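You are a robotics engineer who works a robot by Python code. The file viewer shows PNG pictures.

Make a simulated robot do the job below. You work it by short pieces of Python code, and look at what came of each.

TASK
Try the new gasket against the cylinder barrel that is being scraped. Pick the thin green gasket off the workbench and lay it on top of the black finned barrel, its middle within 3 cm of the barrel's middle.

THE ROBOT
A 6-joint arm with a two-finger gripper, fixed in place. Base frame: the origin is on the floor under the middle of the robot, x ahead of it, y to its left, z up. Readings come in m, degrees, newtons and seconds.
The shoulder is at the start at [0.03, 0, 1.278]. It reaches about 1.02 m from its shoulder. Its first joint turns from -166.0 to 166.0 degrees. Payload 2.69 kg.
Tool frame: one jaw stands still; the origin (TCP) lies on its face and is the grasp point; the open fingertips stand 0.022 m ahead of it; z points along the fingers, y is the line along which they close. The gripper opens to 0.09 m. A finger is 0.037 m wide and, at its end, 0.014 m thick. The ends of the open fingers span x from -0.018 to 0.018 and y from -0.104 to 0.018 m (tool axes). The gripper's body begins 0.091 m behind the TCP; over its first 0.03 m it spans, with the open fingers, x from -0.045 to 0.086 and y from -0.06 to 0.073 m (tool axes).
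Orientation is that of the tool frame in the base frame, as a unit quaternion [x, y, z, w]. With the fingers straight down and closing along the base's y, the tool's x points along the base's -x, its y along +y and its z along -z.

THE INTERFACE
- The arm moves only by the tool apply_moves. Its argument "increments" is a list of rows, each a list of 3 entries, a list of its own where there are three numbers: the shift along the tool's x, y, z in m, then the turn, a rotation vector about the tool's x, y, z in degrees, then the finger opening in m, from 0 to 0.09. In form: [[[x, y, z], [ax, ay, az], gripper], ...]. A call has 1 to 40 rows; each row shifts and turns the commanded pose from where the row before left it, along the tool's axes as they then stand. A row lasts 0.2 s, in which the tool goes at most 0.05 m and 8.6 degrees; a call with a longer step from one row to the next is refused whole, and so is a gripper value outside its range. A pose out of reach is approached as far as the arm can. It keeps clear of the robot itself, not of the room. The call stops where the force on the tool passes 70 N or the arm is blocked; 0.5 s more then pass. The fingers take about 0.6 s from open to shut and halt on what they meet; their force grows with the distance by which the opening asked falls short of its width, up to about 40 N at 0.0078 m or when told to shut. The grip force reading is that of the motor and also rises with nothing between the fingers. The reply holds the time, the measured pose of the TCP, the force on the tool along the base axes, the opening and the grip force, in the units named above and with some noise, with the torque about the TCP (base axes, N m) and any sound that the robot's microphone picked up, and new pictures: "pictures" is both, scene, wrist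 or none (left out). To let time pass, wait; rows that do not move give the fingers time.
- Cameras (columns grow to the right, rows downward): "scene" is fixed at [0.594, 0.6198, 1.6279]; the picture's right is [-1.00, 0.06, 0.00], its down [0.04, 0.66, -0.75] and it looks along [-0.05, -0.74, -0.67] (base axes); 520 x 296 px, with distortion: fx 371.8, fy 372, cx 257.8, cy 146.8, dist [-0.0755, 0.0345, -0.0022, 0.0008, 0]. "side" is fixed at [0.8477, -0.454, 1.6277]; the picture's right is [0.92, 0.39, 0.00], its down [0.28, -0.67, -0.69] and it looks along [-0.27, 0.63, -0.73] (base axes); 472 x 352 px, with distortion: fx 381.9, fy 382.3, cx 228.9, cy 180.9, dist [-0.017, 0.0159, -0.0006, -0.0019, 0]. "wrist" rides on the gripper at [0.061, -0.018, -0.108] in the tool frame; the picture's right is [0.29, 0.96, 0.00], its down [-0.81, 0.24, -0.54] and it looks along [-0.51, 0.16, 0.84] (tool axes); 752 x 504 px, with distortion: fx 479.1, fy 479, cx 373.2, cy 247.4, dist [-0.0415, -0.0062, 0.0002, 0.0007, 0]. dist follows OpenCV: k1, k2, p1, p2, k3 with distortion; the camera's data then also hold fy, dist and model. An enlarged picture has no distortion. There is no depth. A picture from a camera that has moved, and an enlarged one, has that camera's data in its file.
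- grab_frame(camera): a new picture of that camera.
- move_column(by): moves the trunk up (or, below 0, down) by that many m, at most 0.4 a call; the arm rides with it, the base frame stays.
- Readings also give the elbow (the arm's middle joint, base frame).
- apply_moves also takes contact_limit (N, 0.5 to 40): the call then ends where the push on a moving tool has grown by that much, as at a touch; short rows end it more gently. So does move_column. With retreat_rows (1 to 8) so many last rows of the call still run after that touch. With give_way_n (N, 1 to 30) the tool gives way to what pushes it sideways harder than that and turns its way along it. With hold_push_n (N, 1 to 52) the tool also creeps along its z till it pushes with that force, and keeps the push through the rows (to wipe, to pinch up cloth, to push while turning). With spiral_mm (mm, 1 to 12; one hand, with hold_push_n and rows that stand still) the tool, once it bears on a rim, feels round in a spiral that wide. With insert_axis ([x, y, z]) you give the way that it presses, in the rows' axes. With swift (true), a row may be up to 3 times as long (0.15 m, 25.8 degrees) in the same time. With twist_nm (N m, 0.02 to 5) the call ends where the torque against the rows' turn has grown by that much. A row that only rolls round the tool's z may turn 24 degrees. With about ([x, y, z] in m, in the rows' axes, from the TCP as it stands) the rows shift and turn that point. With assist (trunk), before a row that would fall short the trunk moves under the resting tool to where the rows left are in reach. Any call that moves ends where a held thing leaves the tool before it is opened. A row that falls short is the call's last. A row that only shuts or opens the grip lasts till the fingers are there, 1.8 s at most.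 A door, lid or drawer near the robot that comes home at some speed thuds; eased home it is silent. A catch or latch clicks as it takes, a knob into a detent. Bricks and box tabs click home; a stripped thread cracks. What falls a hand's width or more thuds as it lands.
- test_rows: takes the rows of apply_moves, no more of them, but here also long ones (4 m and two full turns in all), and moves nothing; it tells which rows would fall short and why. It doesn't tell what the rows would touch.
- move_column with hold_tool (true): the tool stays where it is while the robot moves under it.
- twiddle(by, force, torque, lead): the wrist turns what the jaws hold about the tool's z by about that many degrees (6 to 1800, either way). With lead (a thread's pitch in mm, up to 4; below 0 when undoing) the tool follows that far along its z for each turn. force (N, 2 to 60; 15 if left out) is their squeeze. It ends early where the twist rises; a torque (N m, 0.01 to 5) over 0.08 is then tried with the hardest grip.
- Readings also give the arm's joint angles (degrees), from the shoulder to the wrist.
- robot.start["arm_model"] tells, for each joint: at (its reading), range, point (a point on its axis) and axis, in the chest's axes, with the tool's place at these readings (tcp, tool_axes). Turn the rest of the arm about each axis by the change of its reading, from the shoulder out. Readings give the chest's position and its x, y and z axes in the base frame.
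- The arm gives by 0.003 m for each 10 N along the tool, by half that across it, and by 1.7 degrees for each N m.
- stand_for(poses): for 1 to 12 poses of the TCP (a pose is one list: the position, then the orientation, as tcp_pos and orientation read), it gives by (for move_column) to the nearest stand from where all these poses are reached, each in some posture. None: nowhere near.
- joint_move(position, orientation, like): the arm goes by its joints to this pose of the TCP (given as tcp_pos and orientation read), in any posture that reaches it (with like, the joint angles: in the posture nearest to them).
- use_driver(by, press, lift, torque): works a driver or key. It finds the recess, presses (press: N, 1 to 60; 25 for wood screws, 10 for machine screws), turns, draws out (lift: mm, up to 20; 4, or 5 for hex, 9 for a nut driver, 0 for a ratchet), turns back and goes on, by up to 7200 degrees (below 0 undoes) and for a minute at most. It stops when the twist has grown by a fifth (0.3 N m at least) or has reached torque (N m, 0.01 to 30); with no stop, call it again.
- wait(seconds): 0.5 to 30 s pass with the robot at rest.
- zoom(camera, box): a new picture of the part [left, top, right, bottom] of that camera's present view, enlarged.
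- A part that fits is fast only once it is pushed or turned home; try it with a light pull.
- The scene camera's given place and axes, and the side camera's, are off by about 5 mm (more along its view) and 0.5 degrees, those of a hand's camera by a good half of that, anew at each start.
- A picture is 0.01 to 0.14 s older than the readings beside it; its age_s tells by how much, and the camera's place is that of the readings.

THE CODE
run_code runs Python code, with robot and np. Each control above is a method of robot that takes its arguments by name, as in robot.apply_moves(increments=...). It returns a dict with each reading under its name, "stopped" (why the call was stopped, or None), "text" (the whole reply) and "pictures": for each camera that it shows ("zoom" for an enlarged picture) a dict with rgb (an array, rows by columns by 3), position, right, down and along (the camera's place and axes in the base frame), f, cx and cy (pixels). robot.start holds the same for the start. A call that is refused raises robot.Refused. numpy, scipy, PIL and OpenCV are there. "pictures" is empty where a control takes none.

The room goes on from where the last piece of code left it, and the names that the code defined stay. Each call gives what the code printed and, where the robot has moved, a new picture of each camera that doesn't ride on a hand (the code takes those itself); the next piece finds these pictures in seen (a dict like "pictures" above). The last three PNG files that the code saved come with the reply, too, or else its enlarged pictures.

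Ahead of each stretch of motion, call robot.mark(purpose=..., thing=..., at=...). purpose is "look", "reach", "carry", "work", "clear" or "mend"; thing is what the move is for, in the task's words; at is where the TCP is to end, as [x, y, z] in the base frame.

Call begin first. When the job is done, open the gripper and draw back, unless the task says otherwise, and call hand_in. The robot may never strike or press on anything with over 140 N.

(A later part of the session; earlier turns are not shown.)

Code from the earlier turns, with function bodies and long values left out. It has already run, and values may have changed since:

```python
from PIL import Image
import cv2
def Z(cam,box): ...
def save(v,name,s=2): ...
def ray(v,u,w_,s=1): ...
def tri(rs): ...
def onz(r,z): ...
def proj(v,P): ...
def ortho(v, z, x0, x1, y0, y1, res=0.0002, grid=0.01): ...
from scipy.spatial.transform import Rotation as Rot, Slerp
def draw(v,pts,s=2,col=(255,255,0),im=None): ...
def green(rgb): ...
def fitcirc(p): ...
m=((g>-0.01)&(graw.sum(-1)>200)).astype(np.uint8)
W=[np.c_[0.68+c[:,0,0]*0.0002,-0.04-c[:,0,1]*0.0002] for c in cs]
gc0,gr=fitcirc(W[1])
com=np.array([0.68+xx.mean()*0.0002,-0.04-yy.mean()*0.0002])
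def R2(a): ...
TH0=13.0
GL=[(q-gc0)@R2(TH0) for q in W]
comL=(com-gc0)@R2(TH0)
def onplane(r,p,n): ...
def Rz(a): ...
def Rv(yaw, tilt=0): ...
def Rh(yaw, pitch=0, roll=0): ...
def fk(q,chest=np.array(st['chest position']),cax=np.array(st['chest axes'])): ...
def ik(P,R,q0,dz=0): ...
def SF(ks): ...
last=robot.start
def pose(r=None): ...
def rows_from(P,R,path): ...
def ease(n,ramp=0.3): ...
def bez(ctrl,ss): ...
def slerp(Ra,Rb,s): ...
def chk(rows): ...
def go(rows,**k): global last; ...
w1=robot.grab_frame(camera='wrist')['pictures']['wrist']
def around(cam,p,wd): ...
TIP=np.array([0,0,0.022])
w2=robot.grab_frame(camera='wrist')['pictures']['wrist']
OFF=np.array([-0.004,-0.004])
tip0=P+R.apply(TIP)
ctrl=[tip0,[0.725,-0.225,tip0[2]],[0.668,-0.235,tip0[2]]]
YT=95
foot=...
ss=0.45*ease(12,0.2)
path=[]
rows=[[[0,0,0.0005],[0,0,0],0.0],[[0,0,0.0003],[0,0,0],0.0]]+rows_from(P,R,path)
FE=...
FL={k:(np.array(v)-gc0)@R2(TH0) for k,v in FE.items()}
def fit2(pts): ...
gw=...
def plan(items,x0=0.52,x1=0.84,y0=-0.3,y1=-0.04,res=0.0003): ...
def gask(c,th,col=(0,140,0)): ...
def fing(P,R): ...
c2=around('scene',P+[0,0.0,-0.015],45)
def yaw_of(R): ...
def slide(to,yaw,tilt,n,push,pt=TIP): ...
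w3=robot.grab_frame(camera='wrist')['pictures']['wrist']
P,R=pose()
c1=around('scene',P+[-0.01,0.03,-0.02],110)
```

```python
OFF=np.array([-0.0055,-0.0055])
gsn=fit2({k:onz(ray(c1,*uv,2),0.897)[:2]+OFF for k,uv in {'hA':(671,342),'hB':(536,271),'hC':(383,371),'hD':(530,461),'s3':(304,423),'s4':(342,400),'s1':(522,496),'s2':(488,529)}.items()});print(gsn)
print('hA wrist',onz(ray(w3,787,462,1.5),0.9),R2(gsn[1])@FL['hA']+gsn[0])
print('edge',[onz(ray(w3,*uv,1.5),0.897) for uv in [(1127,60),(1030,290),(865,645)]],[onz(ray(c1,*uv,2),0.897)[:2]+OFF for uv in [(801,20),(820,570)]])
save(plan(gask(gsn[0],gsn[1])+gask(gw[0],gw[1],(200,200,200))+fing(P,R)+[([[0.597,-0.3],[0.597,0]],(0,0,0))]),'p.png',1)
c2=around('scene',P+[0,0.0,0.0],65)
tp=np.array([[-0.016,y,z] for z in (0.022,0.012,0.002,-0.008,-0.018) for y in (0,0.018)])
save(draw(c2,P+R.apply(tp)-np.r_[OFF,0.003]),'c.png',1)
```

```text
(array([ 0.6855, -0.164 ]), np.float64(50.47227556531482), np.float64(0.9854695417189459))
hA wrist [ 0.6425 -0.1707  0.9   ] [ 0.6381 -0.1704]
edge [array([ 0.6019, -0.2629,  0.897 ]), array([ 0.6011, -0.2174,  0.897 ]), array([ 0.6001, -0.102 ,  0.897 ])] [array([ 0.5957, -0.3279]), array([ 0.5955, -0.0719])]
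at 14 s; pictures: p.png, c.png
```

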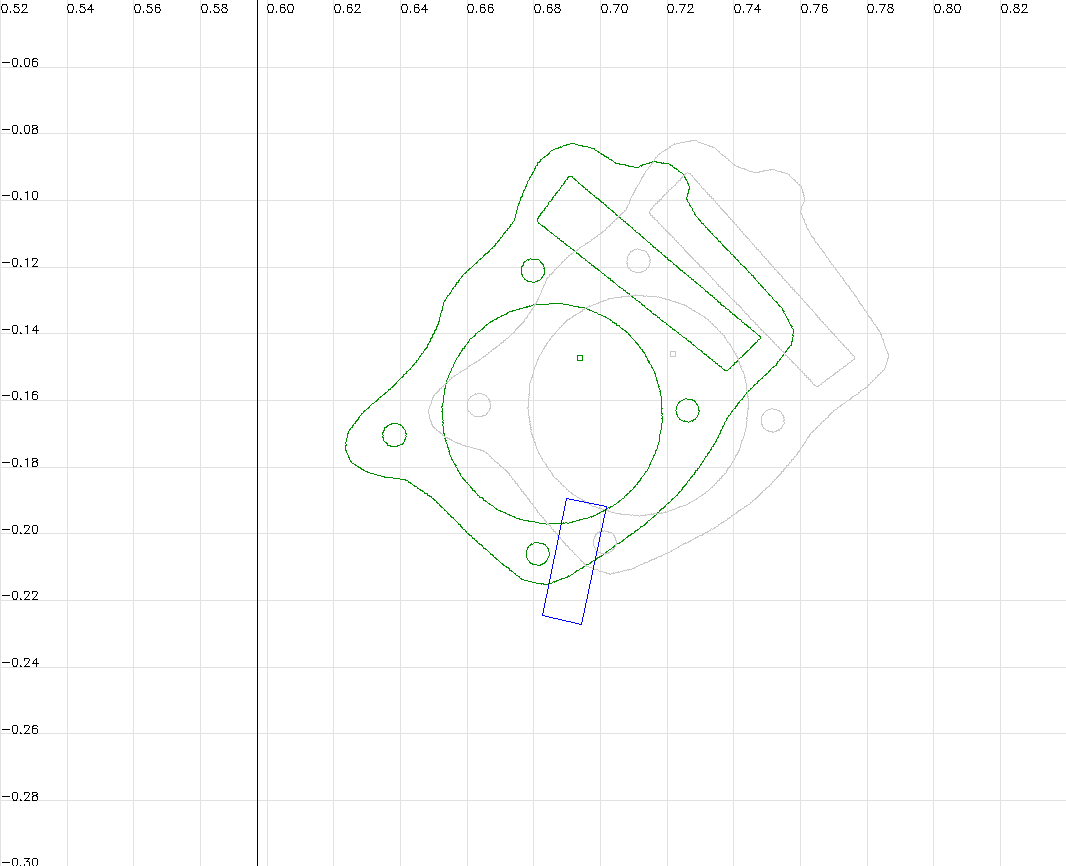

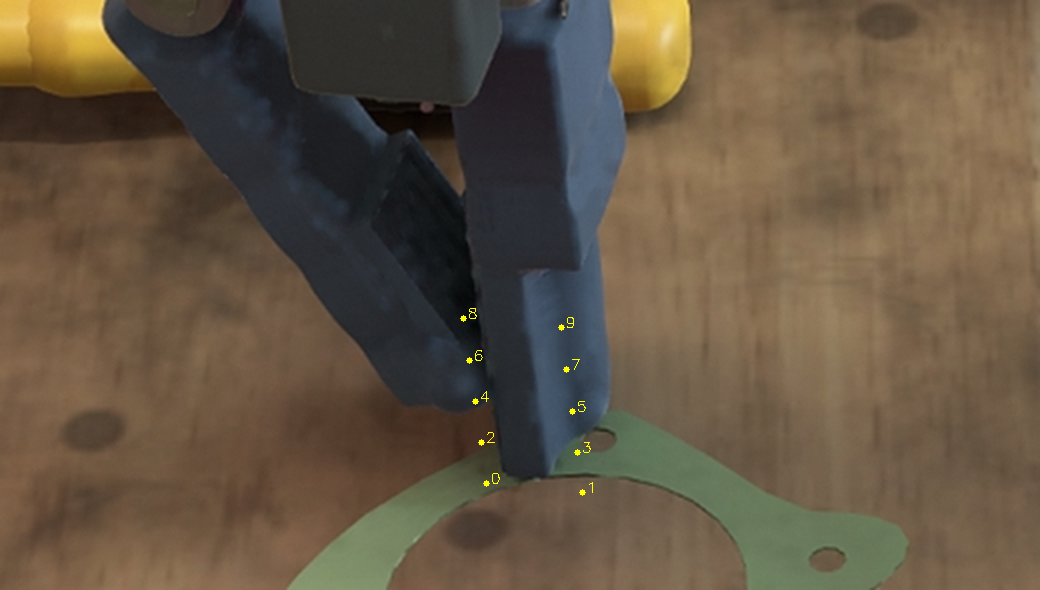

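```python
def inside(q):
    p=q@R2(TH0).T+gc0;c=((p[:,0]-0.68)/0.0002).round().astype(int);r_=((-0.04-p[:,1])/0.0002).round().astype(int)
    ok=(c>=0)&(c<m.shape[1])&(r_>=0)&(r_<m.shape[0]);o=np.zeros(len(q));o[ok]=m[r_[ok],c[ok]];return o
HW=0.017
def grip(phi,a):
    f=R2(phi)@[1,0];rt=R2(phi)@[0,-1]
    at=max(a-0.022,0);b=np.sqrt(max(0.033**2-at**2,0))+HW
    return -a*f+b*rt,f,rt,b
for phi in (-65,-75,-85,-95,-105):
    for a in (0.028,0.032,0.036,0.040,0.044,0.048):
        c,f,rt,b=grip(phi,a);xs=np.linspace(-0.016,0.016,65)[:,None]
        print(phi,a,round(b,4),[round(inside(c+z*f+xs*rt).mean()*32,1) for z in (0.012,0.003,0,-0.004,-0.008,-0.012)])
THB=np.degrees(np.arctan2(0.0237-0.0325,0.6881-0.772))-np.degrees(np.arctan2(*(FL['hD']-FL['hB'])[::-1]));print('barrel theta',THB%360)
for phi in (-70,-80,-90):
    c,f,rt,b=grip(phi,0.04);Pp=np.r_[np.array([0.727,0.028])+R2(THB)@c,0.985]
    q,e=ik(Pp,Rh(THB+phi,8),np.array([20,70,0,80,-60,-80,-90.]));print(phi,Pp,q.round(1),e,SF([(Pp,Rh(THB+phi,8))]))
```

```text
-65 0.028 0.0494 [np.float64(7.9), np.float64(2.5), np.float64(0.5), np.float64(0.0), np.float64(0.0), np.float64(0.0)]
-65 0.032 0.0484 [np.float64(6.4), np.float64(1.0), np.float64(0.0), np.float64(0.0), np.float64(0.0), np.float64(0.0)]
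-65 0.036 0.0469 [np.float64(5.4), np.float64(1.5), np.float64(0.5), np.float64(0.0), np.float64(0.5), np.float64(0.5)]
-65 0.04 0.0447 [np.float64(5.4), np.float64(2.0), np.float64(2.0), np.float64(3.0), np.float64(2.5), np.float64(1.5)]
-65 0.044 0.0416 [np.float64(6.9), np.float64(5.4), np.float64(5.9), np.float64(5.4), np.float64(4.9), np.float64(2.5)]
-65 0.048 0.0373 [np.float64(9.8), np.float64(9.4), np.float64(9.8), np.float64(8.9), np.float64(6.9), np.float64(0.0)]
-75 0.028 0.0494 [np.float64(6.9), np.float64(4.4), np.float64(3.4), np.float64(3.0), np.float64(4.4), np.float64(5.4)]
-75 0.032 0.0484 [np.float64(6.4), np.float64(4.4), np.float64(3.9), np.float64(5.4), np.float64(6.4), np.float64(6.9)]
-75 0.036 0.0469 [np.float64(6.9), np.float64(5.9), np.float64(6.9), np.float64(7.9), np.float64(8.4), np.float64(7.9)]
-75 0.04 0.0447 [np.float64(8.4), np.float64(9.4), np.float64(9.4), np.float64(10.3), np.float64(9.8), np.float64(7.4)]
-75 0.044 0.0416 [np.float64(10.8), np.float64(9.8), np.float64(13.3), np.float64(12.8), np.float64(10.3), np.float64(0.0)]
-75 0.048 0.0373 [np.float64(16.2), np.float64(17.7), np.float64(17.2), np.float64(11.8), np.float64(0.0), np.float64(0.0)]
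-85 0.028 0.0494 [np.float64(7.9), np.float64(7.9), np.float64(9.4), np.float64(11.3), np.float64(10.8), np.float64(12.8)]
-85 0.032 0.0484 [np.float64(8.9), np.float64(10.8), np.float64(11.3), np.float64(10.8), np.float64(13.8), np.float64(12.3)]
-85 0.036 0.0469 [np.float64(10.3), np.float64(10.3), np.float64(10.8), np.float64(15.3), np.float64(13.8), np.float64(0.0)]
-85 0.04 0.0447 [np.float64(14.3), np.float64(11.3), np.float64(17.7), np.float64(16.2), np.float64(0.0), np.float64(0.0)]
-85 0.044 0.0416 [np.float64(18.2), np.float64(20.7), np.float64(19.2), np.float64(0.0), np.float64(0.0), np.float64(0.0)]
-85 0.048 0.0373 [np.float64(18.2), np.float64(19.7), np.float64(0.0), np.float64(0.0), np.float64(0.0), np.float64(0.0)]
-95 0.028 0.0494 [np.float64(11.3), np.float64(16.7), np.float64(11.8), np.float64(15.3), np.float64(17.7), np.float64(12.8)]
-95 0.032 0.0484 [np.float64(14.8), np.float64(12.8), np.float64(16.2), np.float64(18.7), np.float64(13.8), np.float64(0.0)]
-95 0.036 0.0469 [np.float64(19.2), np.float64(21.7), np.float64(20.7), np.float64(14.8), np.float64(0.0), np.float64(0.0)]
-95 0.04 0.0447 [np.float64(16.7), np.float64(22.2), np.float64(16.7), np.float64(0.0), np.float64(0.0), np.float64(0.0)]
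-95 0.044 0.0416 [np.float64(23.1), np.float64(0.0), np.float64(0.0), np.float64(0.0), np.float64(0.0), np.float64(0.0)]
-95 0.048 0.0373 [np.float64(30.0), np.float64(0.0), np.float64(0.0), np.float64(0.0), np.float64(0.0), np.float64(0.0)]
-105 0.028 0.0494 [np.float64(20.2), np.float64(19.7), np.float64(22.6), np.float64(17.2), np.float64(0.0), np.float64(0.0)]
-105 0.032 0.0484 [np.float64(19.2), np.float64(22.6), np.float64(18.2), np.float64(0.0), np.float64(0.0), np.float64(0.0)]
-105 0.036 0.0469 [np.float64(21.2), np.float64(16.2), np.float64(0.0), np.float64(0.0), np.float64(0.0), np.float64(0.0)]
-105 0.04 0.0447 [np.float64(27.6), np.float64(0.0), np.float64(0.0), np.float64(0.0), np.float64(0.0), np.float64(0.0)]
-105 0.044 0.0416 [np.float64(24.6), np.float64(0.0), np.float64(0.0), np.float64(0.0), np.float64(0.0), np.float64(0.0)]
-105 0.048 0.0373 [np.float64(4.9), np.float64(0.0), np.float64(0.0), np.float64(0.0), np.float64(0.0), np.float64(0.0)]
barrel theta 145.4663441396828
-70 [ 0.7602 -0.0219  0.985 ] [ 20.5  91.1   0.   39.2 -99.9 -89.3 -40.7] 6.456323963214735e-07 by: -0.2
-80 [ 0.751  -0.0269  0.985 ] [ 21.2  82.7   0.   59.5 -92.3 -81.6 -51.8] 2.7847957151422764e-07 by: -0.2
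-90 [ 0.7411 -0.0303  0.985 ] [ 21.3  77.4  -0.   73.8 -82.2 -76.6 -61.2] 1.5485523016147527e-07 by: -0.2
at 14 s; pictures: scene, side
```

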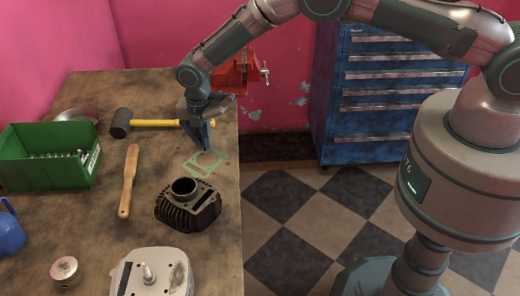

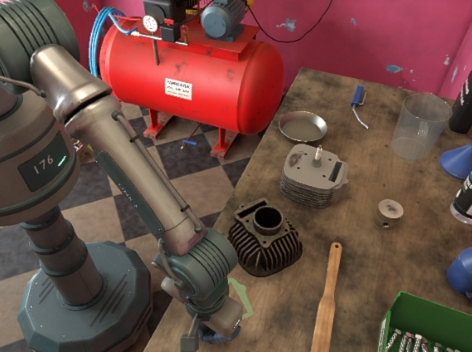

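```python
P,R=pose();t=P+R.apply(TIP)
robot.mark(purpose='work',thing='thin green gasket',at=[float(t[0]-0.069),float(t[1]),0.922])
r=slide([t[0]-0.069,t[1]],78,0.5,13,5)
w3=robot.grab_frame(camera='wrist')['pictures']['wrist'];save(w3,'w.png',1.5)
P,R=pose();print('tip',P+R.apply(TIP))
c1=around('scene',P+[-0.01,0.04,-0.02],90);save(c1,'c.png')
```

```text
13 rows; max step 0.0064589864942462645 0.03937158451285587
t: 17.0
tcp_pos: [0.6295, -0.2101, 0.9223]
orientation: [-0.629, 0.778, 0.003, -0.003]
contact_force: [1.8, 0.9, 5.0]
moment: [0.0, -0.07, -0.01]
gripper_width: 0.0002
grip_force: 29.3
joint angles: [19.3, 61.3, 0.0, 81.5, -0.2, 37.4, -97.1]
elbow: [0.3822, -0.1229, 1.4391]
joints allow a turn about the tool's z of: [270.0, -70.0]
trunk travel left (down, up): [-0.347, 0.193]
chest position: [0.0046, -0.0015, 1.2776]
chest axes: [[1.0, 0.0, -0.0036], [0.0, 1.0, 0.001], [0.0036, -0.001, 1.0]]
tip [ 0.6293 -0.2101  0.9003]
at 17 s; pictures: scene, side, w.png, c.png
```

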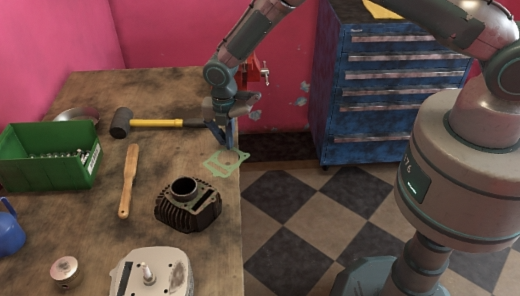

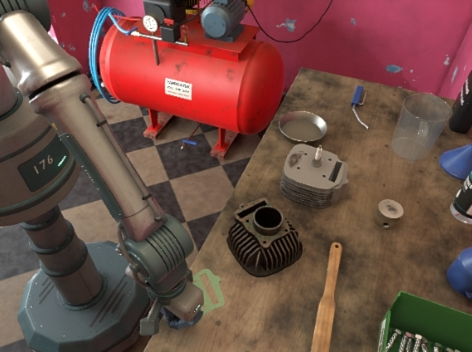

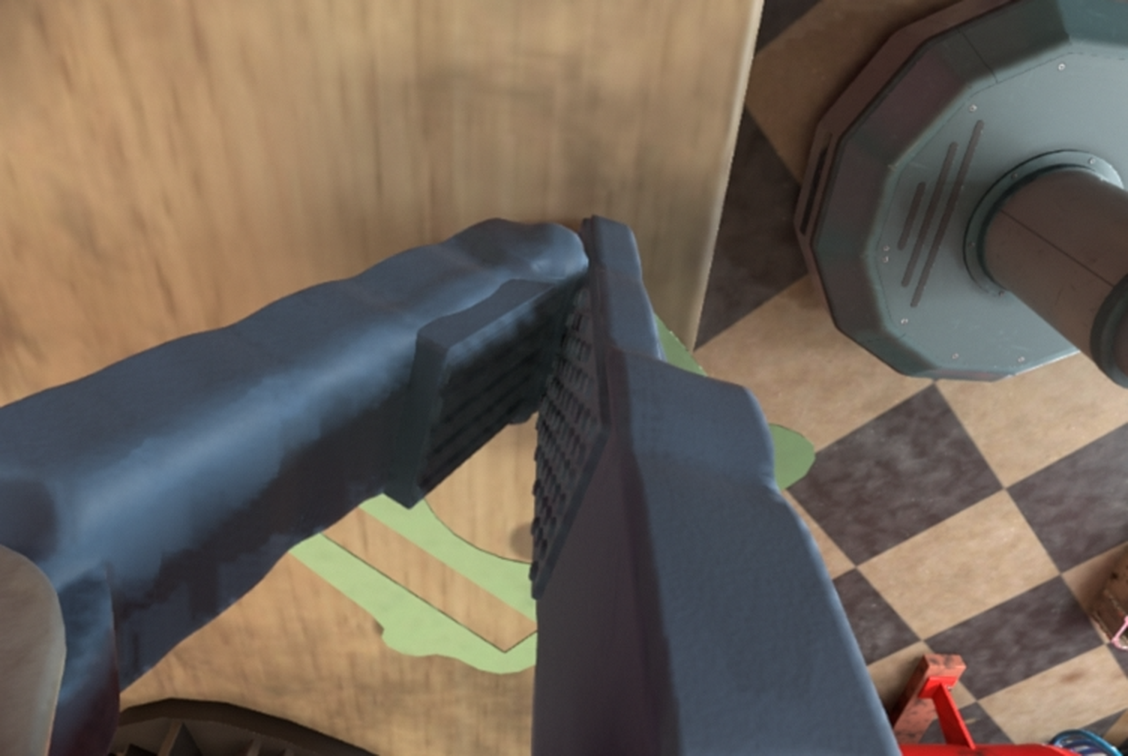

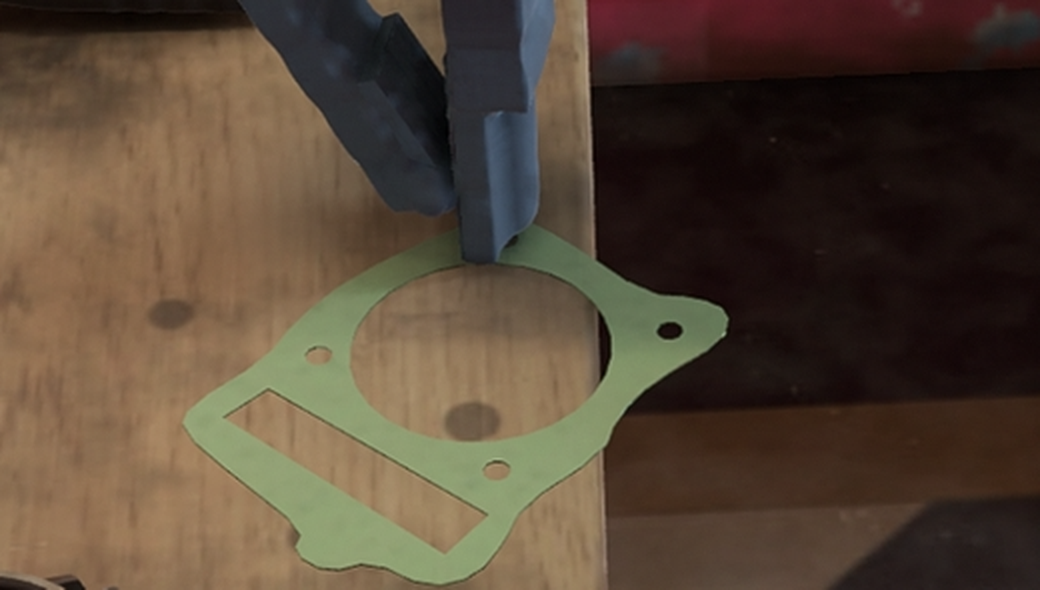

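```python
OFF=np.array([-0.002,-0.004])
gsn=fit2({k:onz(ray(c1,*uv,2),0.897)[:2]+OFF for k,uv in {'hA':(669,330),'hC':(318,354),'hD':(496,470),'s3':(223,417),'s4':(269,389),'s1':(487,514),'s2':(446,554)}.items()});print(gsn)
print('edge',[onz(ray(w3,*uv,1.5),0.897) for uv in [(763,10),(697,340)]],[onz(ray(c1,*uv,2),0.897)[:2]+OFF for uv in [(588,20),(608,570)]])
def frect(c,f,rt):return np.array([c+z*f+x*rt for z,x in [(0.022,-.018),(0.022,.018),(-0.05,.018),(-0.05,-.018)]])
it=[]
for phi,a,col in [(-85,0.033,(255,0,0)),(-90,0.032,(255,0,255))]:
    c,f,rt,b=grip(phi,a);q=frect(c,f,rt)@R2(gsn[1]).T+gsn[0];print(q[:,0].max())
    it+=[(q,col),(np.array([c-.018*rt,c+.018*rt])@R2(gsn[1]).T+gsn[0],col)]
save(plan(gask(gsn[0],gsn[1])+it+fing(P,R)+[([[0.599,-0.3],[0.599,0]],(0,0,0))],x0=0.48,x1=0.76),'p.png',1)
```

```text
(array([ 0.6285, -0.163 ]), np.float64(48.07798095634774), np.float64(0.9846525508276407))
edge [array([ 0.5997, -0.2645,  0.897 ]), array([ 0.5992, -0.2007,  0.897 ])] [array([ 0.5991, -0.2914]), array([ 0.5988, -0.0852])]
0.6015974180340212
0.6006972671287
at 17 s; pictures: p.png
```

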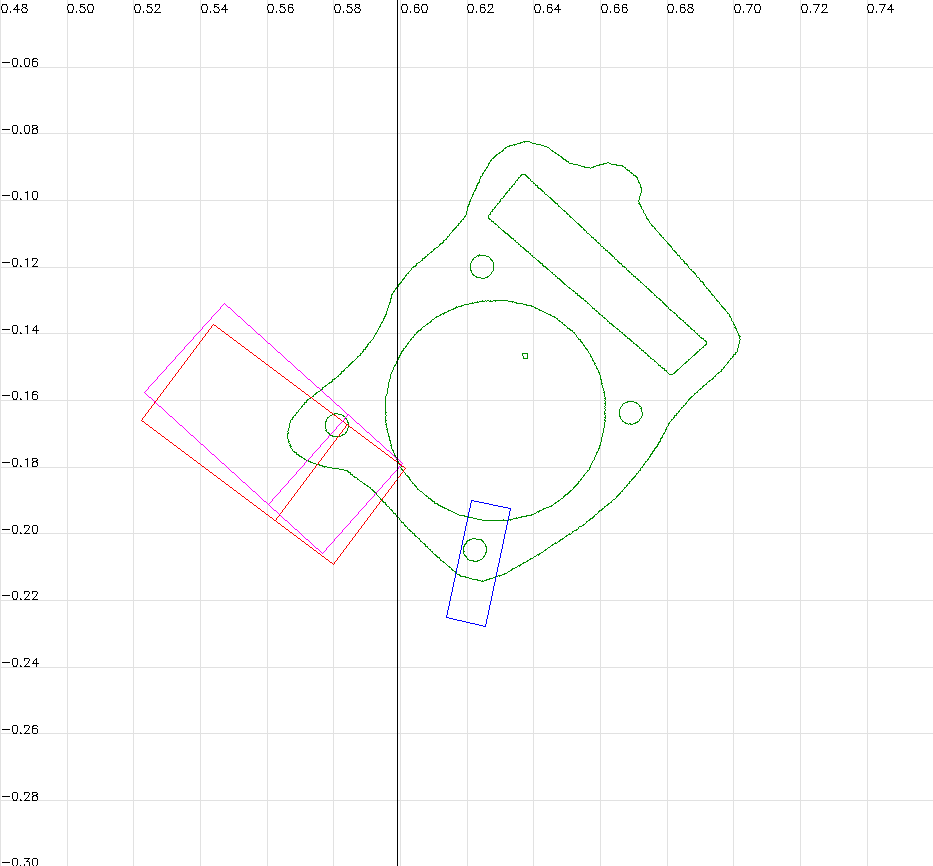

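```python
P,R=pose();t=P+R.apply(TIP)
robot.mark(purpose='work',thing='thin green gasket',at=[float(t[0]-0.011),float(t[1]),0.922])
r=slide([t[0]-0.011,t[1]],78,0.5,4,4.5)
P,R=pose();print('tip',P+R.apply(TIP))
c1=around('scene',P+[-0.01,0.04,-0.02],90);save(c1,'c.png')
def smooth(x):
    x=np.clip(x,0,1);return x*x*(3-2*x)
def swing(P,R,Pg,psi,n=20):
    pre=Pg-0.062*np.r_[R2(psi)@[1,0],0]
    ss=ease(n,0.3);ps=bez([P,P+[0,0,0.07],pre+[-0.012,0.0,0.10],pre],ss);path=[]
    y0=yaw_of(R)-90;E=Rh(y0,90).inv()*R
    for p,s in zip(ps,ss):
        k=np.clip((s-0.04)/0.94,0,1);k=0.5*k+0.5*smooth(k)
        az=np.degrees(np.arctan2(p[1],p[0]-0.032))
        yw=y0+(az-y0)*smooth(k/0.25);yw=yw+(psi-yw)*smooth((k-0.42)/0.58)
        path.append((p,Rh(yw,90*(1-k))*slerp(E,Rot.identity(),smooth(k/0.25)),0.0 if s<0.3 else 0.035))
    return path
path=swing(P,R,np.array([0.563,-0.18,0.895]),-40)
q=np.array(last['joint angles'])
for p,r_,g in path:
    q,e=ik(p,r_,q);print(p,p+r_.apply(TIP),q.round(0),round(e,2))
rows=rows_from(P,R,path);chk(rows);print(robot.test_rows(increments=rows)['text'])
```

```text
4 rows; max step 0.0032211763204466285 0.03068225801813349
t: 18.2
tcp_pos: [0.6192, -0.2092, 0.9232]
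orientation: [-0.629, 0.778, 0.003, -0.004]
contact_force: [2.2, -0.4, 4.4]
moment: [0.03, -0.05, -0.01]
gripper_width: 0.0002
grip_force: 29.5
joint angles: [19.6, 60.4, 0.0, 83.9, -0.3, 36.0, -97.3]
elbow: [0.3801, -0.1252, 1.4446]
joints allow a turn about the tool's z of: [270.0, -70.0]
trunk travel left (down, up): [-0.347, 0.193]
chest position: [0.0046, -0.0016, 1.2777]
chest axes: [[1.0, 0.0, -0.0036], [0.0, 1.0, 0.0011], [0.0036, -0.0011, 1.0]]
tip [ 0.619  -0.2092  0.9012]
[ 0.6192 -0.2092  0.9249] [ 0.619  -0.2092  0.9029] [ 20.  61.   0.  83.  -0.  37. -97.] 0.0
[ 0.6188 -0.209   0.9298] [ 0.6186 -0.209   0.9078] [ 20.  60.  -0.  83.  -0.  37. -97.] 0.0
[ 0.6174 -0.2081  0.9376] [ 0.6178 -0.2083  0.9156] [ 20.  59.   0.  86.   0.  35. -97.] 0.0
[ 0.6139 -0.206   0.947 ] [ 0.6155 -0.2064  0.925 ] [ 20.  56.   0.  90.   1.  30. -97.] 0.0
[ 0.6076 -0.2022  0.9564] [ 0.6109 -0.2031  0.9347] [ 20.  53.  -0.  96.   2.  22. -96.] 0.0
[ 0.5988 -0.1969  0.9642] [ 0.6043 -0.1986  0.943 ] [ 19.  50.  -0. 103.   2.  12. -94.] 0.0
[ 0.5888 -0.1908  0.9696] [ 0.5965 -0.1934  0.9491] [ 19.  47.  -0. 111.   0.   0. -90.] 0.0
[ 0.578  -0.1841  0.9725] [ 0.5881 -0.1875  0.9532] [ 19.  46.   0. 117.   0. -13. -90.] 0.0
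[ 0.567  -0.1773  0.9732] [ 0.5794 -0.1814  0.9554] [ 18.  47.  -0. 124.   0. -26. -90.] 0.0
[ 0.5562 -0.1704  0.9716] [ 0.5706 -0.1753  0.9557] [ 18.  49.  -0. 129.   1. -41. -90.] 0.0
[ 0.5457 -0.1637  0.9678] [ 0.5617 -0.17    0.954 ] [ 16.  53.  -0. 132.   5. -56. -89.] 0.0
[ 0.5362 -0.1575  0.9616] [ 0.5532 -0.1656  0.9503] [ 12.  58.   0. 133.  12. -70. -87.] 0.0
[ 0.528  -0.1519  0.9533] [ 0.5454 -0.1619  0.9443] [  8.  64.   0. 133.  20. -82. -84.] 0.0
[ 0.5216 -0.1473  0.943 ] [ 0.539  -0.1591  0.9364] [  4.  70.  -0. 130.  29. -90. -80.] 0.0
[ 0.5174 -0.1439  0.9313] [ 0.5346 -0.1569  0.927 ] [  1.  76.  -0. 126.  36. -96. -77.] 0.0
[ 0.5152 -0.1418  0.9197] [ 0.5322 -0.1555  0.9173] [  -1.   80.    0.  122.   41. -101.  -76.] 0.0
[ 0.5146 -0.1407  0.9095] [ 0.5315 -0.1547  0.9084] [  -2.   84.    0.  119.   43. -104.  -75.] 0.0
[ 0.5149 -0.1403  0.9016] [ 0.5317 -0.1544  0.9014] [  -2.   86.    0.  116.   44. -106.  -75.] 0.0
[ 0.5153 -0.1402  0.8967] [ 0.5322 -0.1543  0.8967] [  -2.   87.   -0.  115.   45. -106.  -75.] 0.0
[ 0.5155 -0.1401  0.895 ] [ 0.5324 -0.1543  0.895 ] [  -2.   87.    0.  115.   45. -106.  -75.] 0.0
20 rows; max step 0.01296752721833063 8.489779683765947
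every row is in reach
at 18 s; pictures: scene, side, c.png
```

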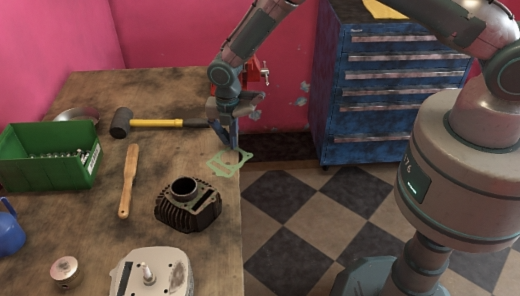

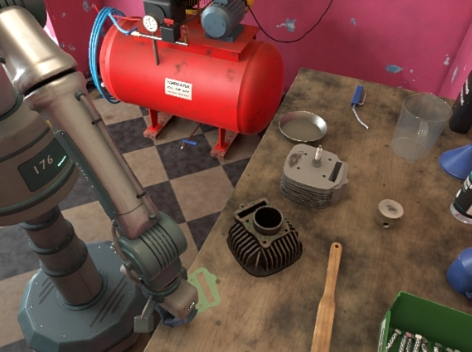

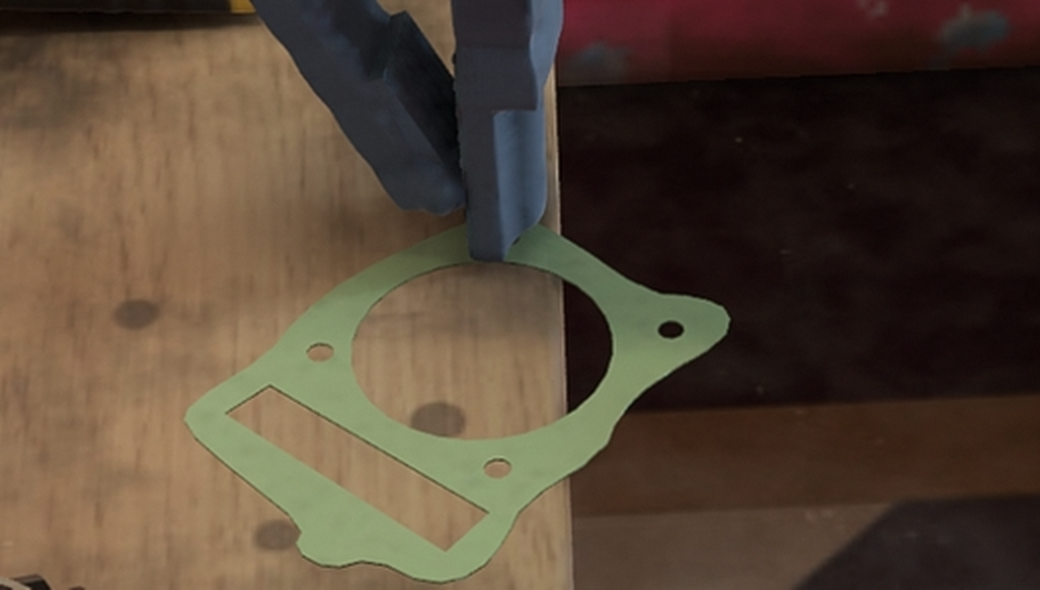

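```python
P,R=pose()
path=swing(P,R,np.array([0.564,-0.179,0.894]),-39,22)
rows=rows_from(P,R,path);chk(rows)
robot.mark(purpose='reach',thing='thin green gasket',at=[0.564,-0.179,0.899])
r=go(rows)
P,R=pose();print('tip',P+R.apply(TIP),(Rh(-39).inv()*R).as_rotvec(degrees=True))
w4=robot.grab_frame(camera='wrist')['pictures']['wrist'];save(w4,'w.png',1.5)
c4=around('scene',[0.59,-0.15,0.9],95);save(c4,'c.png')
s4=around('side',[0.595,-0.15,0.9],105);save(s4,'s.png')
```

```text
22 rows; max step 0.01179111281809238 7.652026414682669
t: 23.7
tcp_pos: [0.5131, -0.1422, 0.8914]
orientation: [-0.305, 0.642, -0.635, 0.303]
contact_force: [-0.5, -0.4, 0.5]
moment: [-0.01, -0.01, 0.0]
gripper_width: 0.035
grip_force: 0.0
joint angles: [-1.8, 87.6, 0.0, 115.4, 43.1, -106.9, -74.4]
elbow: [0.4377, 0.0121, 1.2563]
joints allow a turn about the tool's z of: [140.0, -90.0]
trunk travel left (down, up): [-0.347, 0.193]
chest position: [0.0052, -0.0002, 1.2763]
chest axes: [[1.0, 0.0, -0.0032], [0.0, 1.0, 0.0001], [0.0032, -0.0001, 1.0]]
tip [ 0.5302 -0.1561  0.8912] [-0.5817  0.0803  0.0979]
at 24 s; pictures: scene, side, w.png, c.png, s.png
```

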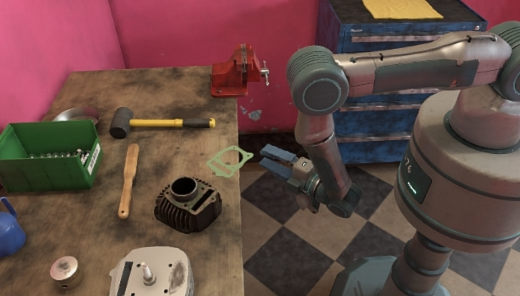

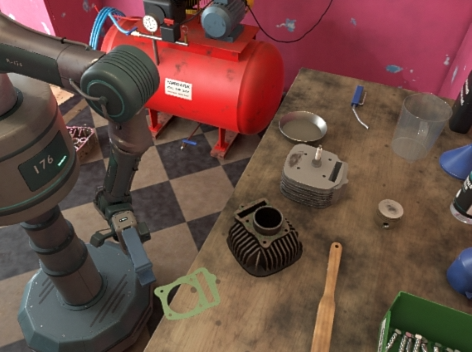

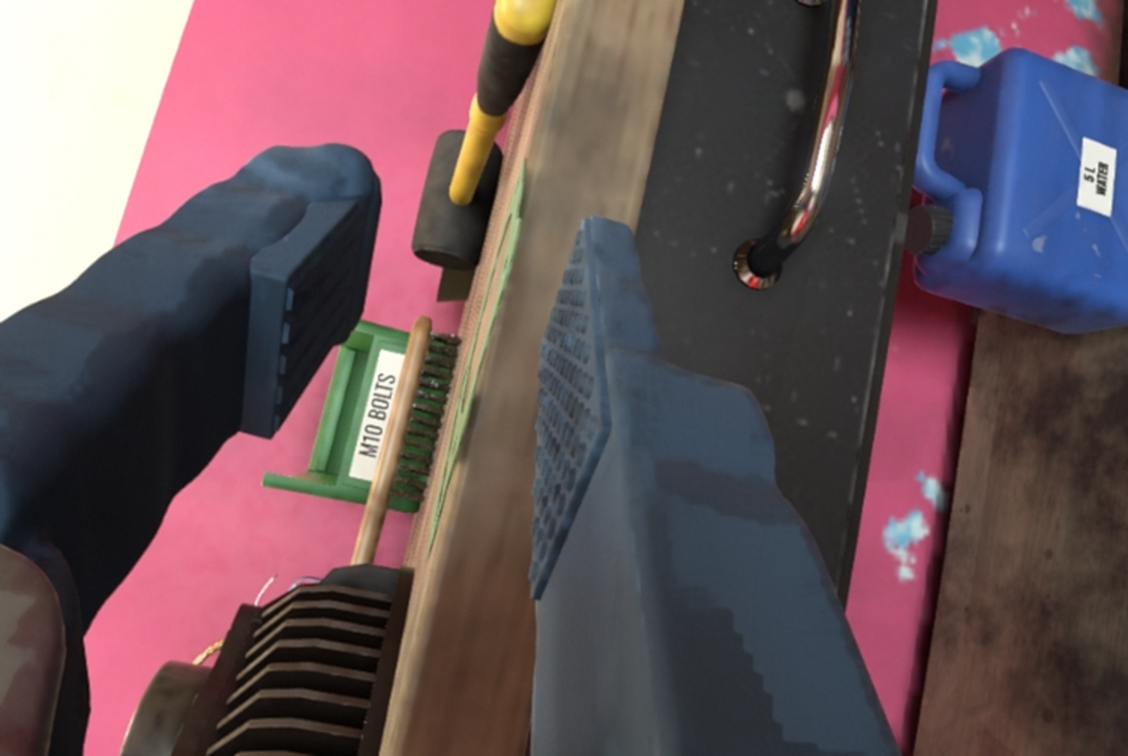

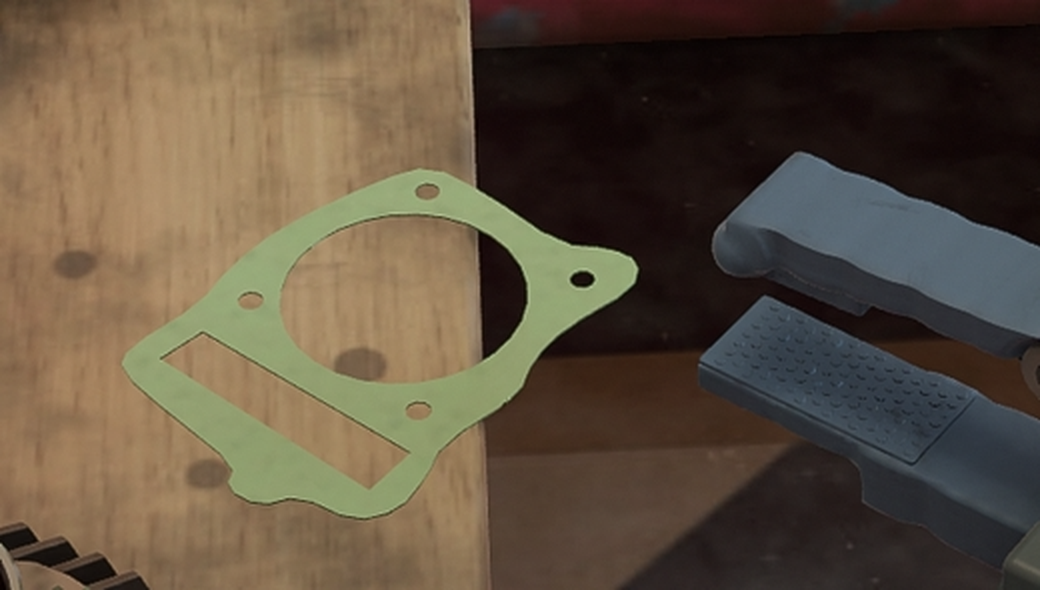

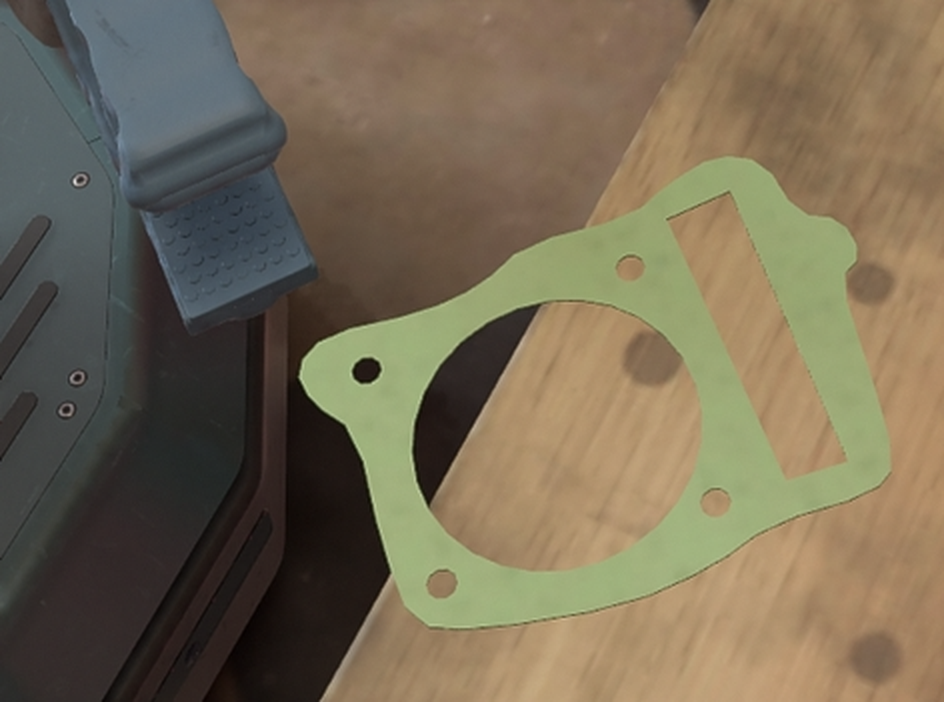

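```python
M={'hA':((367,370),(582,279)),'hB':((441,583),(427,191)),'hC':((715,502),(250,300)),'hD':((630,267),(418,410)),'s1':((666,218),(409,453)),'s2':((731,191),(369,490)),'s3':((847,461),(159,358)),'s4':((787,479),(203,331))}
g3={k:tri([ray(s4,*a,2),ray(c4,*b,2)]) for k,(a,b) in M.items()}
for k in g3:print(k,g3[k])
gp=fit2({k:v[0] for k,v in g3.items()});print(gp)
pr=tri([ray(s4,184,318,2),ray(c4,765,296,2)]);pl=tri([ray(s4,313,263,2),ray(c4,700,357,2)]);print(pr,pl,np.linalg.norm(pr[0]-pl[0]))
mid=(pr[0]+pl[0])/2;print('mid',mid,'tip',P+R.apply(TIP),'off',P+R.apply(TIP)-mid)
print('edge',onz(ray(s4,325,695,2),0.897),onz(ray(s4,705,8,2),0.897))
a,_=ortho(s4,g3['hA'][0][2],0.51,0.70,-0.22,-0.07);save(a,'a.png',1)
# height of the gasket as the wrist camera sees it
wz=Z('wrist',[270,90,450,210])
o3=P+R.apply(TIP)-mid
im=None
for z,col in [(0.900,(255,0,0)),(0.896,(255,255,0))]:
    q=GL[0][::40]@R2(gp[1]).T+gp[0]+o3[:2]
    if im is None: im=np.array(Image.fromarray(wz['rgb']).resize((1128,756)))
    for u,v in proj(wz,np.c_[q,np.full(len(q),z)]):cv2.circle(im,(int(u*1.5),int(v*1.5)),2,col,-1)
im=draw(wz,P+R.apply([[0.015,0,0.022],[-0.015,0,0.022],[0.016,0,0]]),1.5,im=im)
save(im,'wz.png',1)
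```

```text
hA (array([ 0.5736, -0.1623,  0.8973]), [np.float64(0.0005154629858204243), np.float64(0.0005154629858202546)])
hB (array([ 0.614 , -0.2   ,  0.8969]), [np.float64(0.000531704447885988), np.float64(0.0005317044478860512)])
hC (array([ 0.6611, -0.1596,  0.8971]), [np.float64(0.00027767863094748784), np.float64(0.00027767863094743564)])
hD (array([ 0.6175, -0.1154,  0.8978]), [np.float64(0.0003533316887990337), np.float64(0.0003533316887988714)])
s1 (array([ 0.6197, -0.1004,  0.8977]), [np.float64(0.0005780211564756182), np.float64(0.0005780211564755975)])
s2 (array([ 0.6303, -0.0879,  0.8976]), [np.float64(6.146954026669198e-05), np.float64(6.146954026650953e-05)])
s3 (array([ 0.6843, -0.1392,  0.897 ]), [np.float64(0.0002022467946234836), np.float64(0.00020224679462354375)])
s4 (array([ 0.6734, -0.1484,  0.8971]), [np.float64(1.707047502031452e-05), np.float64(1.7070475020280202e-05)])
(array([ 0.6207, -0.1585]), np.float64(47.2558315929798), np.float64(0.9941806800007119))
(array([ 0.5243, -0.1636,  0.8875]), [np.float64(0.0012736902660755796), np.float64(0.0012736902660755508)]) (array([ 0.5442, -0.1397,  0.8885]), [np.float64(0.00013053936816301358), np.float64(0.00013053936816293145)]) 0.03109055898542869
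mid [ 0.5342 -0.1517  0.888 ] tip [ 0.5302 -0.1561  0.8912] off [-0.004  -0.0044  0.0032]
edge [ 0.6026 -0.2318  0.897 ] [ 0.6017 -0.0437  0.897 ]
at 24 s; pictures: a.png, wz.png
```

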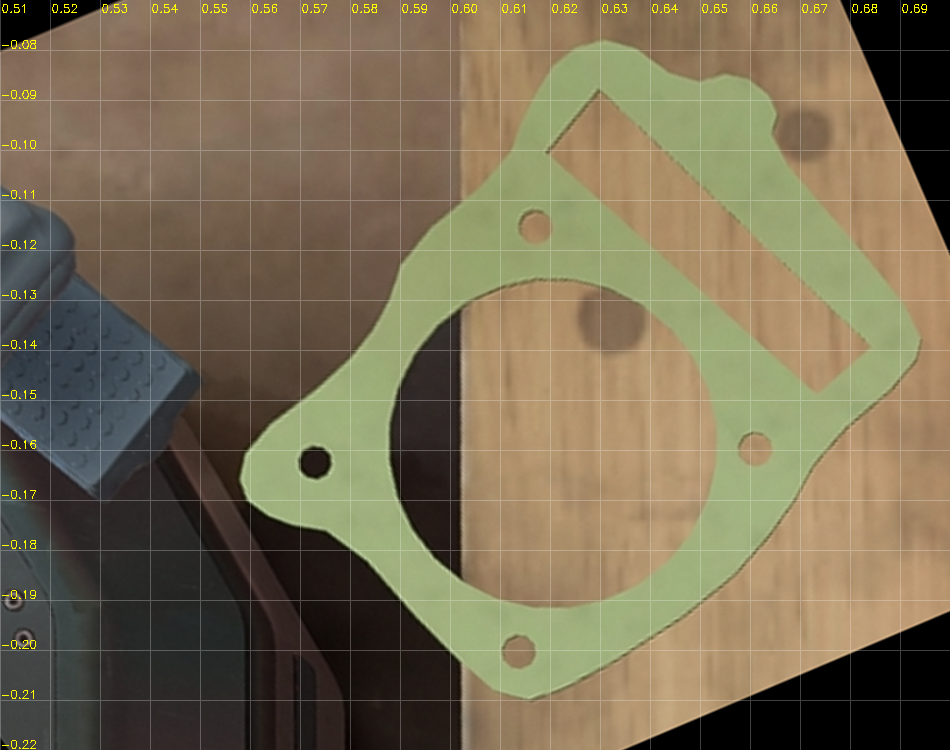

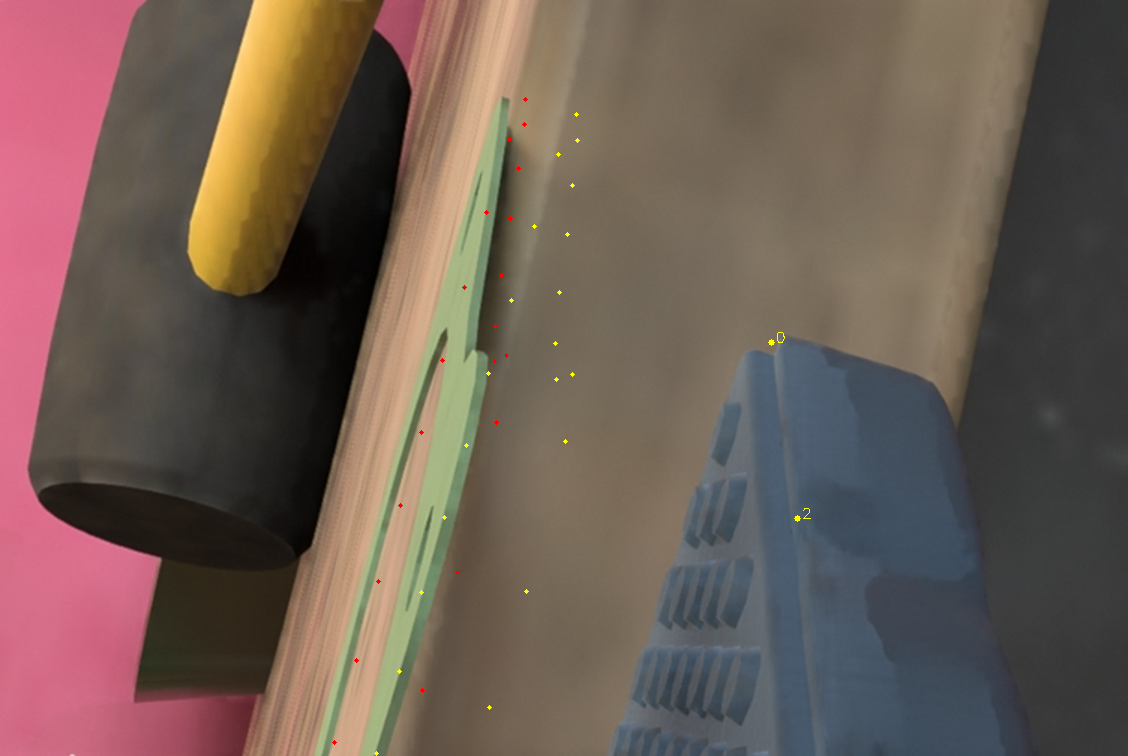

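```python
O3=np.array([-0.0042,-0.0042,0.0032])
psi=-39
f=R2(psi)@[1,0];rt=R2(psi)@[0,-1]
Tg=np.r_[gp[0]+O3[:2]-0.0325*f+0.0476*rt,0.8985];print(Tg)
P,R=pose()
ss=ease(9,0.35);ps=bez([P,np.r_[(P[:2]+3*Tg[:2])/4,0.8945],Tg],ss)
rows=rows_from(P,R,[(p,slerp(R,Rh(psi),s),0.035) for p,s in zip(ps,ss)]);chk(rows)
robot.mark(purpose='reach',thing='thin green gasket',at=[float(x) for x in Tg])
r=go(rows)
P,R=pose();print('tip',P+R.apply(TIP),(Rh(-39).inv()*R).as_rotvec(degrees=True))
w4=Z('wrist',[240,70,510,250]);save(w4,'w.png',1.5)
c4=around('scene',[0.59,-0.16,0.9],88);save(c4,'c.png')
s4=around('side',[0.61,-0.15,0.9],90);save(s4,'s.png')
```

```text
[ 0.5613 -0.1792  0.8985]
9 rows; max step 0.009076316318873085 0.08819197940190876
t: 25.8
tcp_pos: [0.564, -0.1771, 0.8993]
orientation: [0.304, -0.637, 0.64, -0.303]
contact_force: [0.7, -0.5, -0.3]
moment: [0.0, -0.06, -0.02]
gripper_width: 0.035
grip_force: 0.0
joint angles: [4.6, 85.3, 0.0, 110.0, 35.5, -102.9, -81.3]
elbow: [0.4343, -0.0325, 1.2728]
joints allow a turn about the tool's z of: [250.0, -90.0]
trunk travel left (down, up): [-0.347, 0.193]
chest position: [0.0054, -0.0006, 1.2763]
chest axes: [[1.0, 0.0, -0.0034], [0.0, 1.0, 0.0004], [0.0034, -0.0004, 1.0]]
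tip [ 0.5811 -0.191   0.8994] [ 0.1846  0.1535 -0.1778]
at 26 s; pictures: scene, side, w.png, c.png, s.png
```

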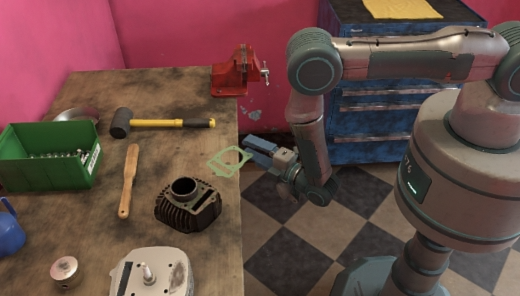

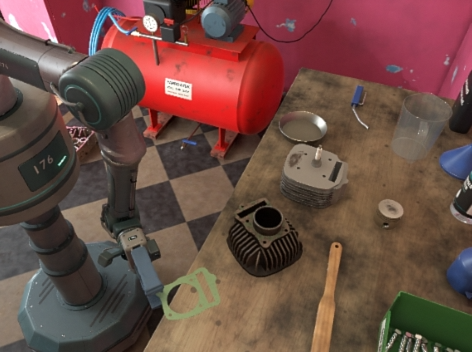

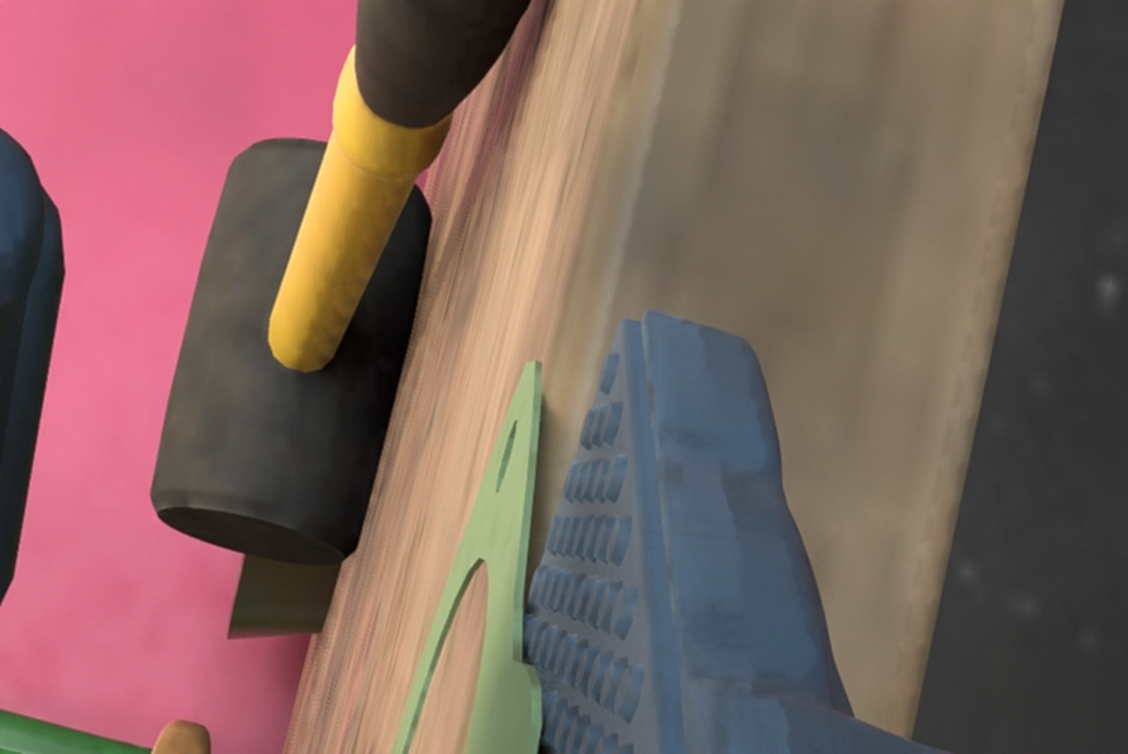

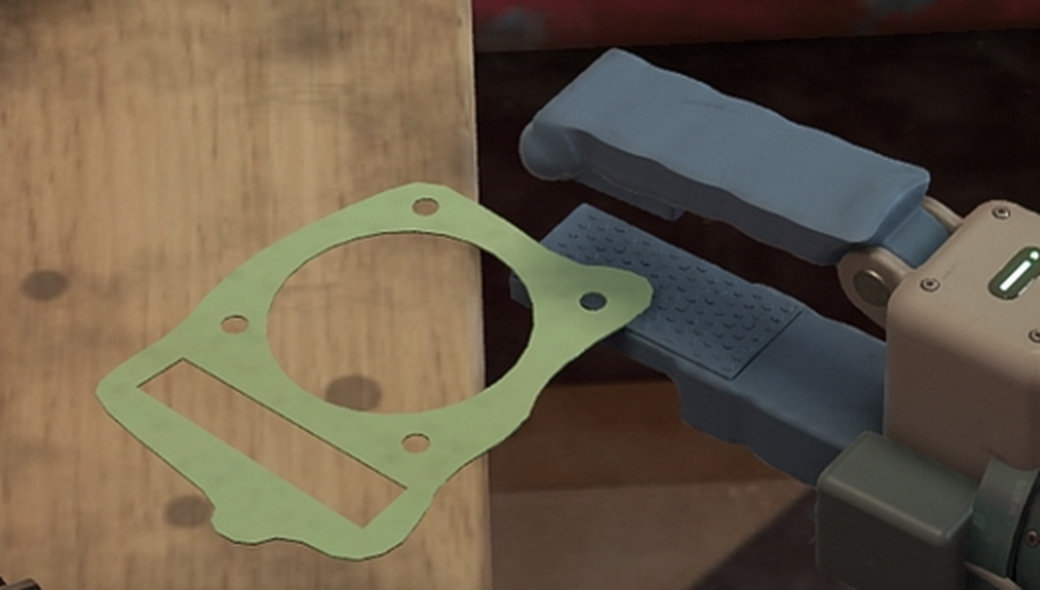

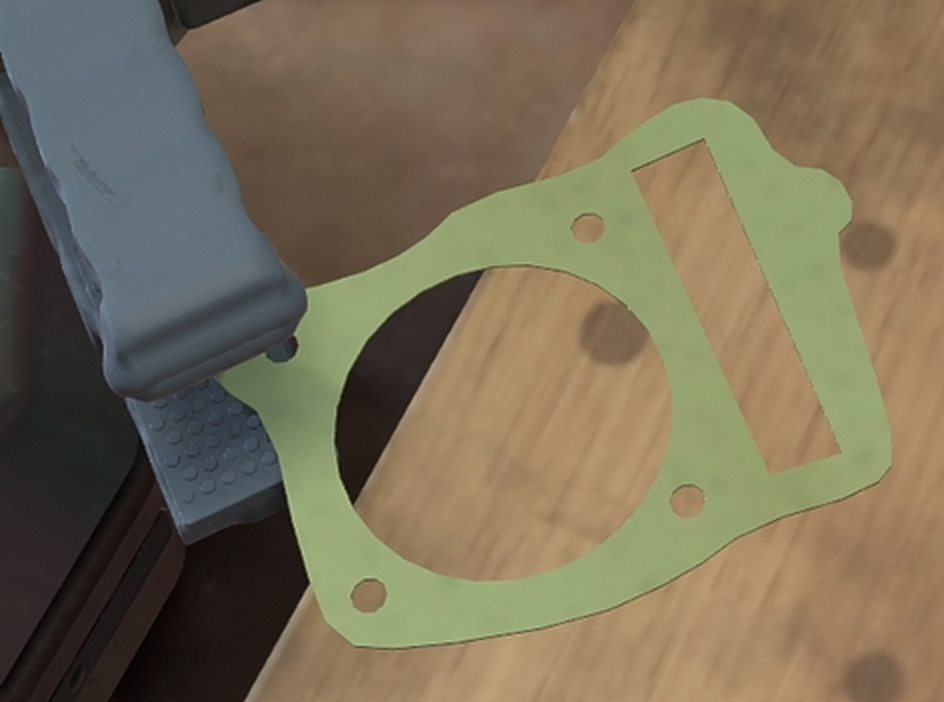

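```python
robot.mark(purpose='reach',thing='thin green gasket',at=[0.5615,-0.1795,0.8995])
r=go([[[0.0017,0,0],[0,0,0],0.027],[[0.0017,0,0],[0,0,0],0.02],[[0,0,0],[0,0,0],0.013],[[0,0,0],[0,0,0],0.0],[[0,0,0],[0,0,0],0.0]])
P,R=pose();print('tip',P+R.apply(TIP),(Rh(-39).inv()*R).as_rotvec(degrees=True))
w4=Z('wrist',[240,120,510,300]);save(w4,'w.png',1.5)
c4=around('scene',[0.59,-0.16,0.9],88);save(c4,'c.png')
s4=around('side',[0.61,-0.15,0.9],90);save(s4,'s.png')
```

```text
t: 27.3
tcp_pos: [0.5623, -0.1804, 0.8989]
orientation: [0.302, -0.636, 0.641, -0.306]
contact_force: [-0.5, -0.3, 1.1]
mean force: [-0.04, -0.11, 0.49]
moment: [0.02, 0.0, -0.04]
gripper_width: 0.001
grip_force: 35.5
joint angles: [5.1, 85.4, 0.0, 110.0, 35.1, -103.4, -81.0]
elbow: [0.4374, -0.0346, 1.2753]
joints allow a turn about the tool's z of: [250.0, -90.0]
trunk travel left (down, up): [-0.347, 0.193]
chest position: [0.0053, -0.0006, 1.2763]
chest axes: [[1.0, 0.0, -0.0033], [0.0, 1.0, 0.0004], [0.0033, -0.0004, 1.0]]
tip [ 0.5794 -0.1943  0.8991] [0.5052 0.0803 0.1181]
at 27 s; pictures: scene, side, w.png, c.png, s.png
```

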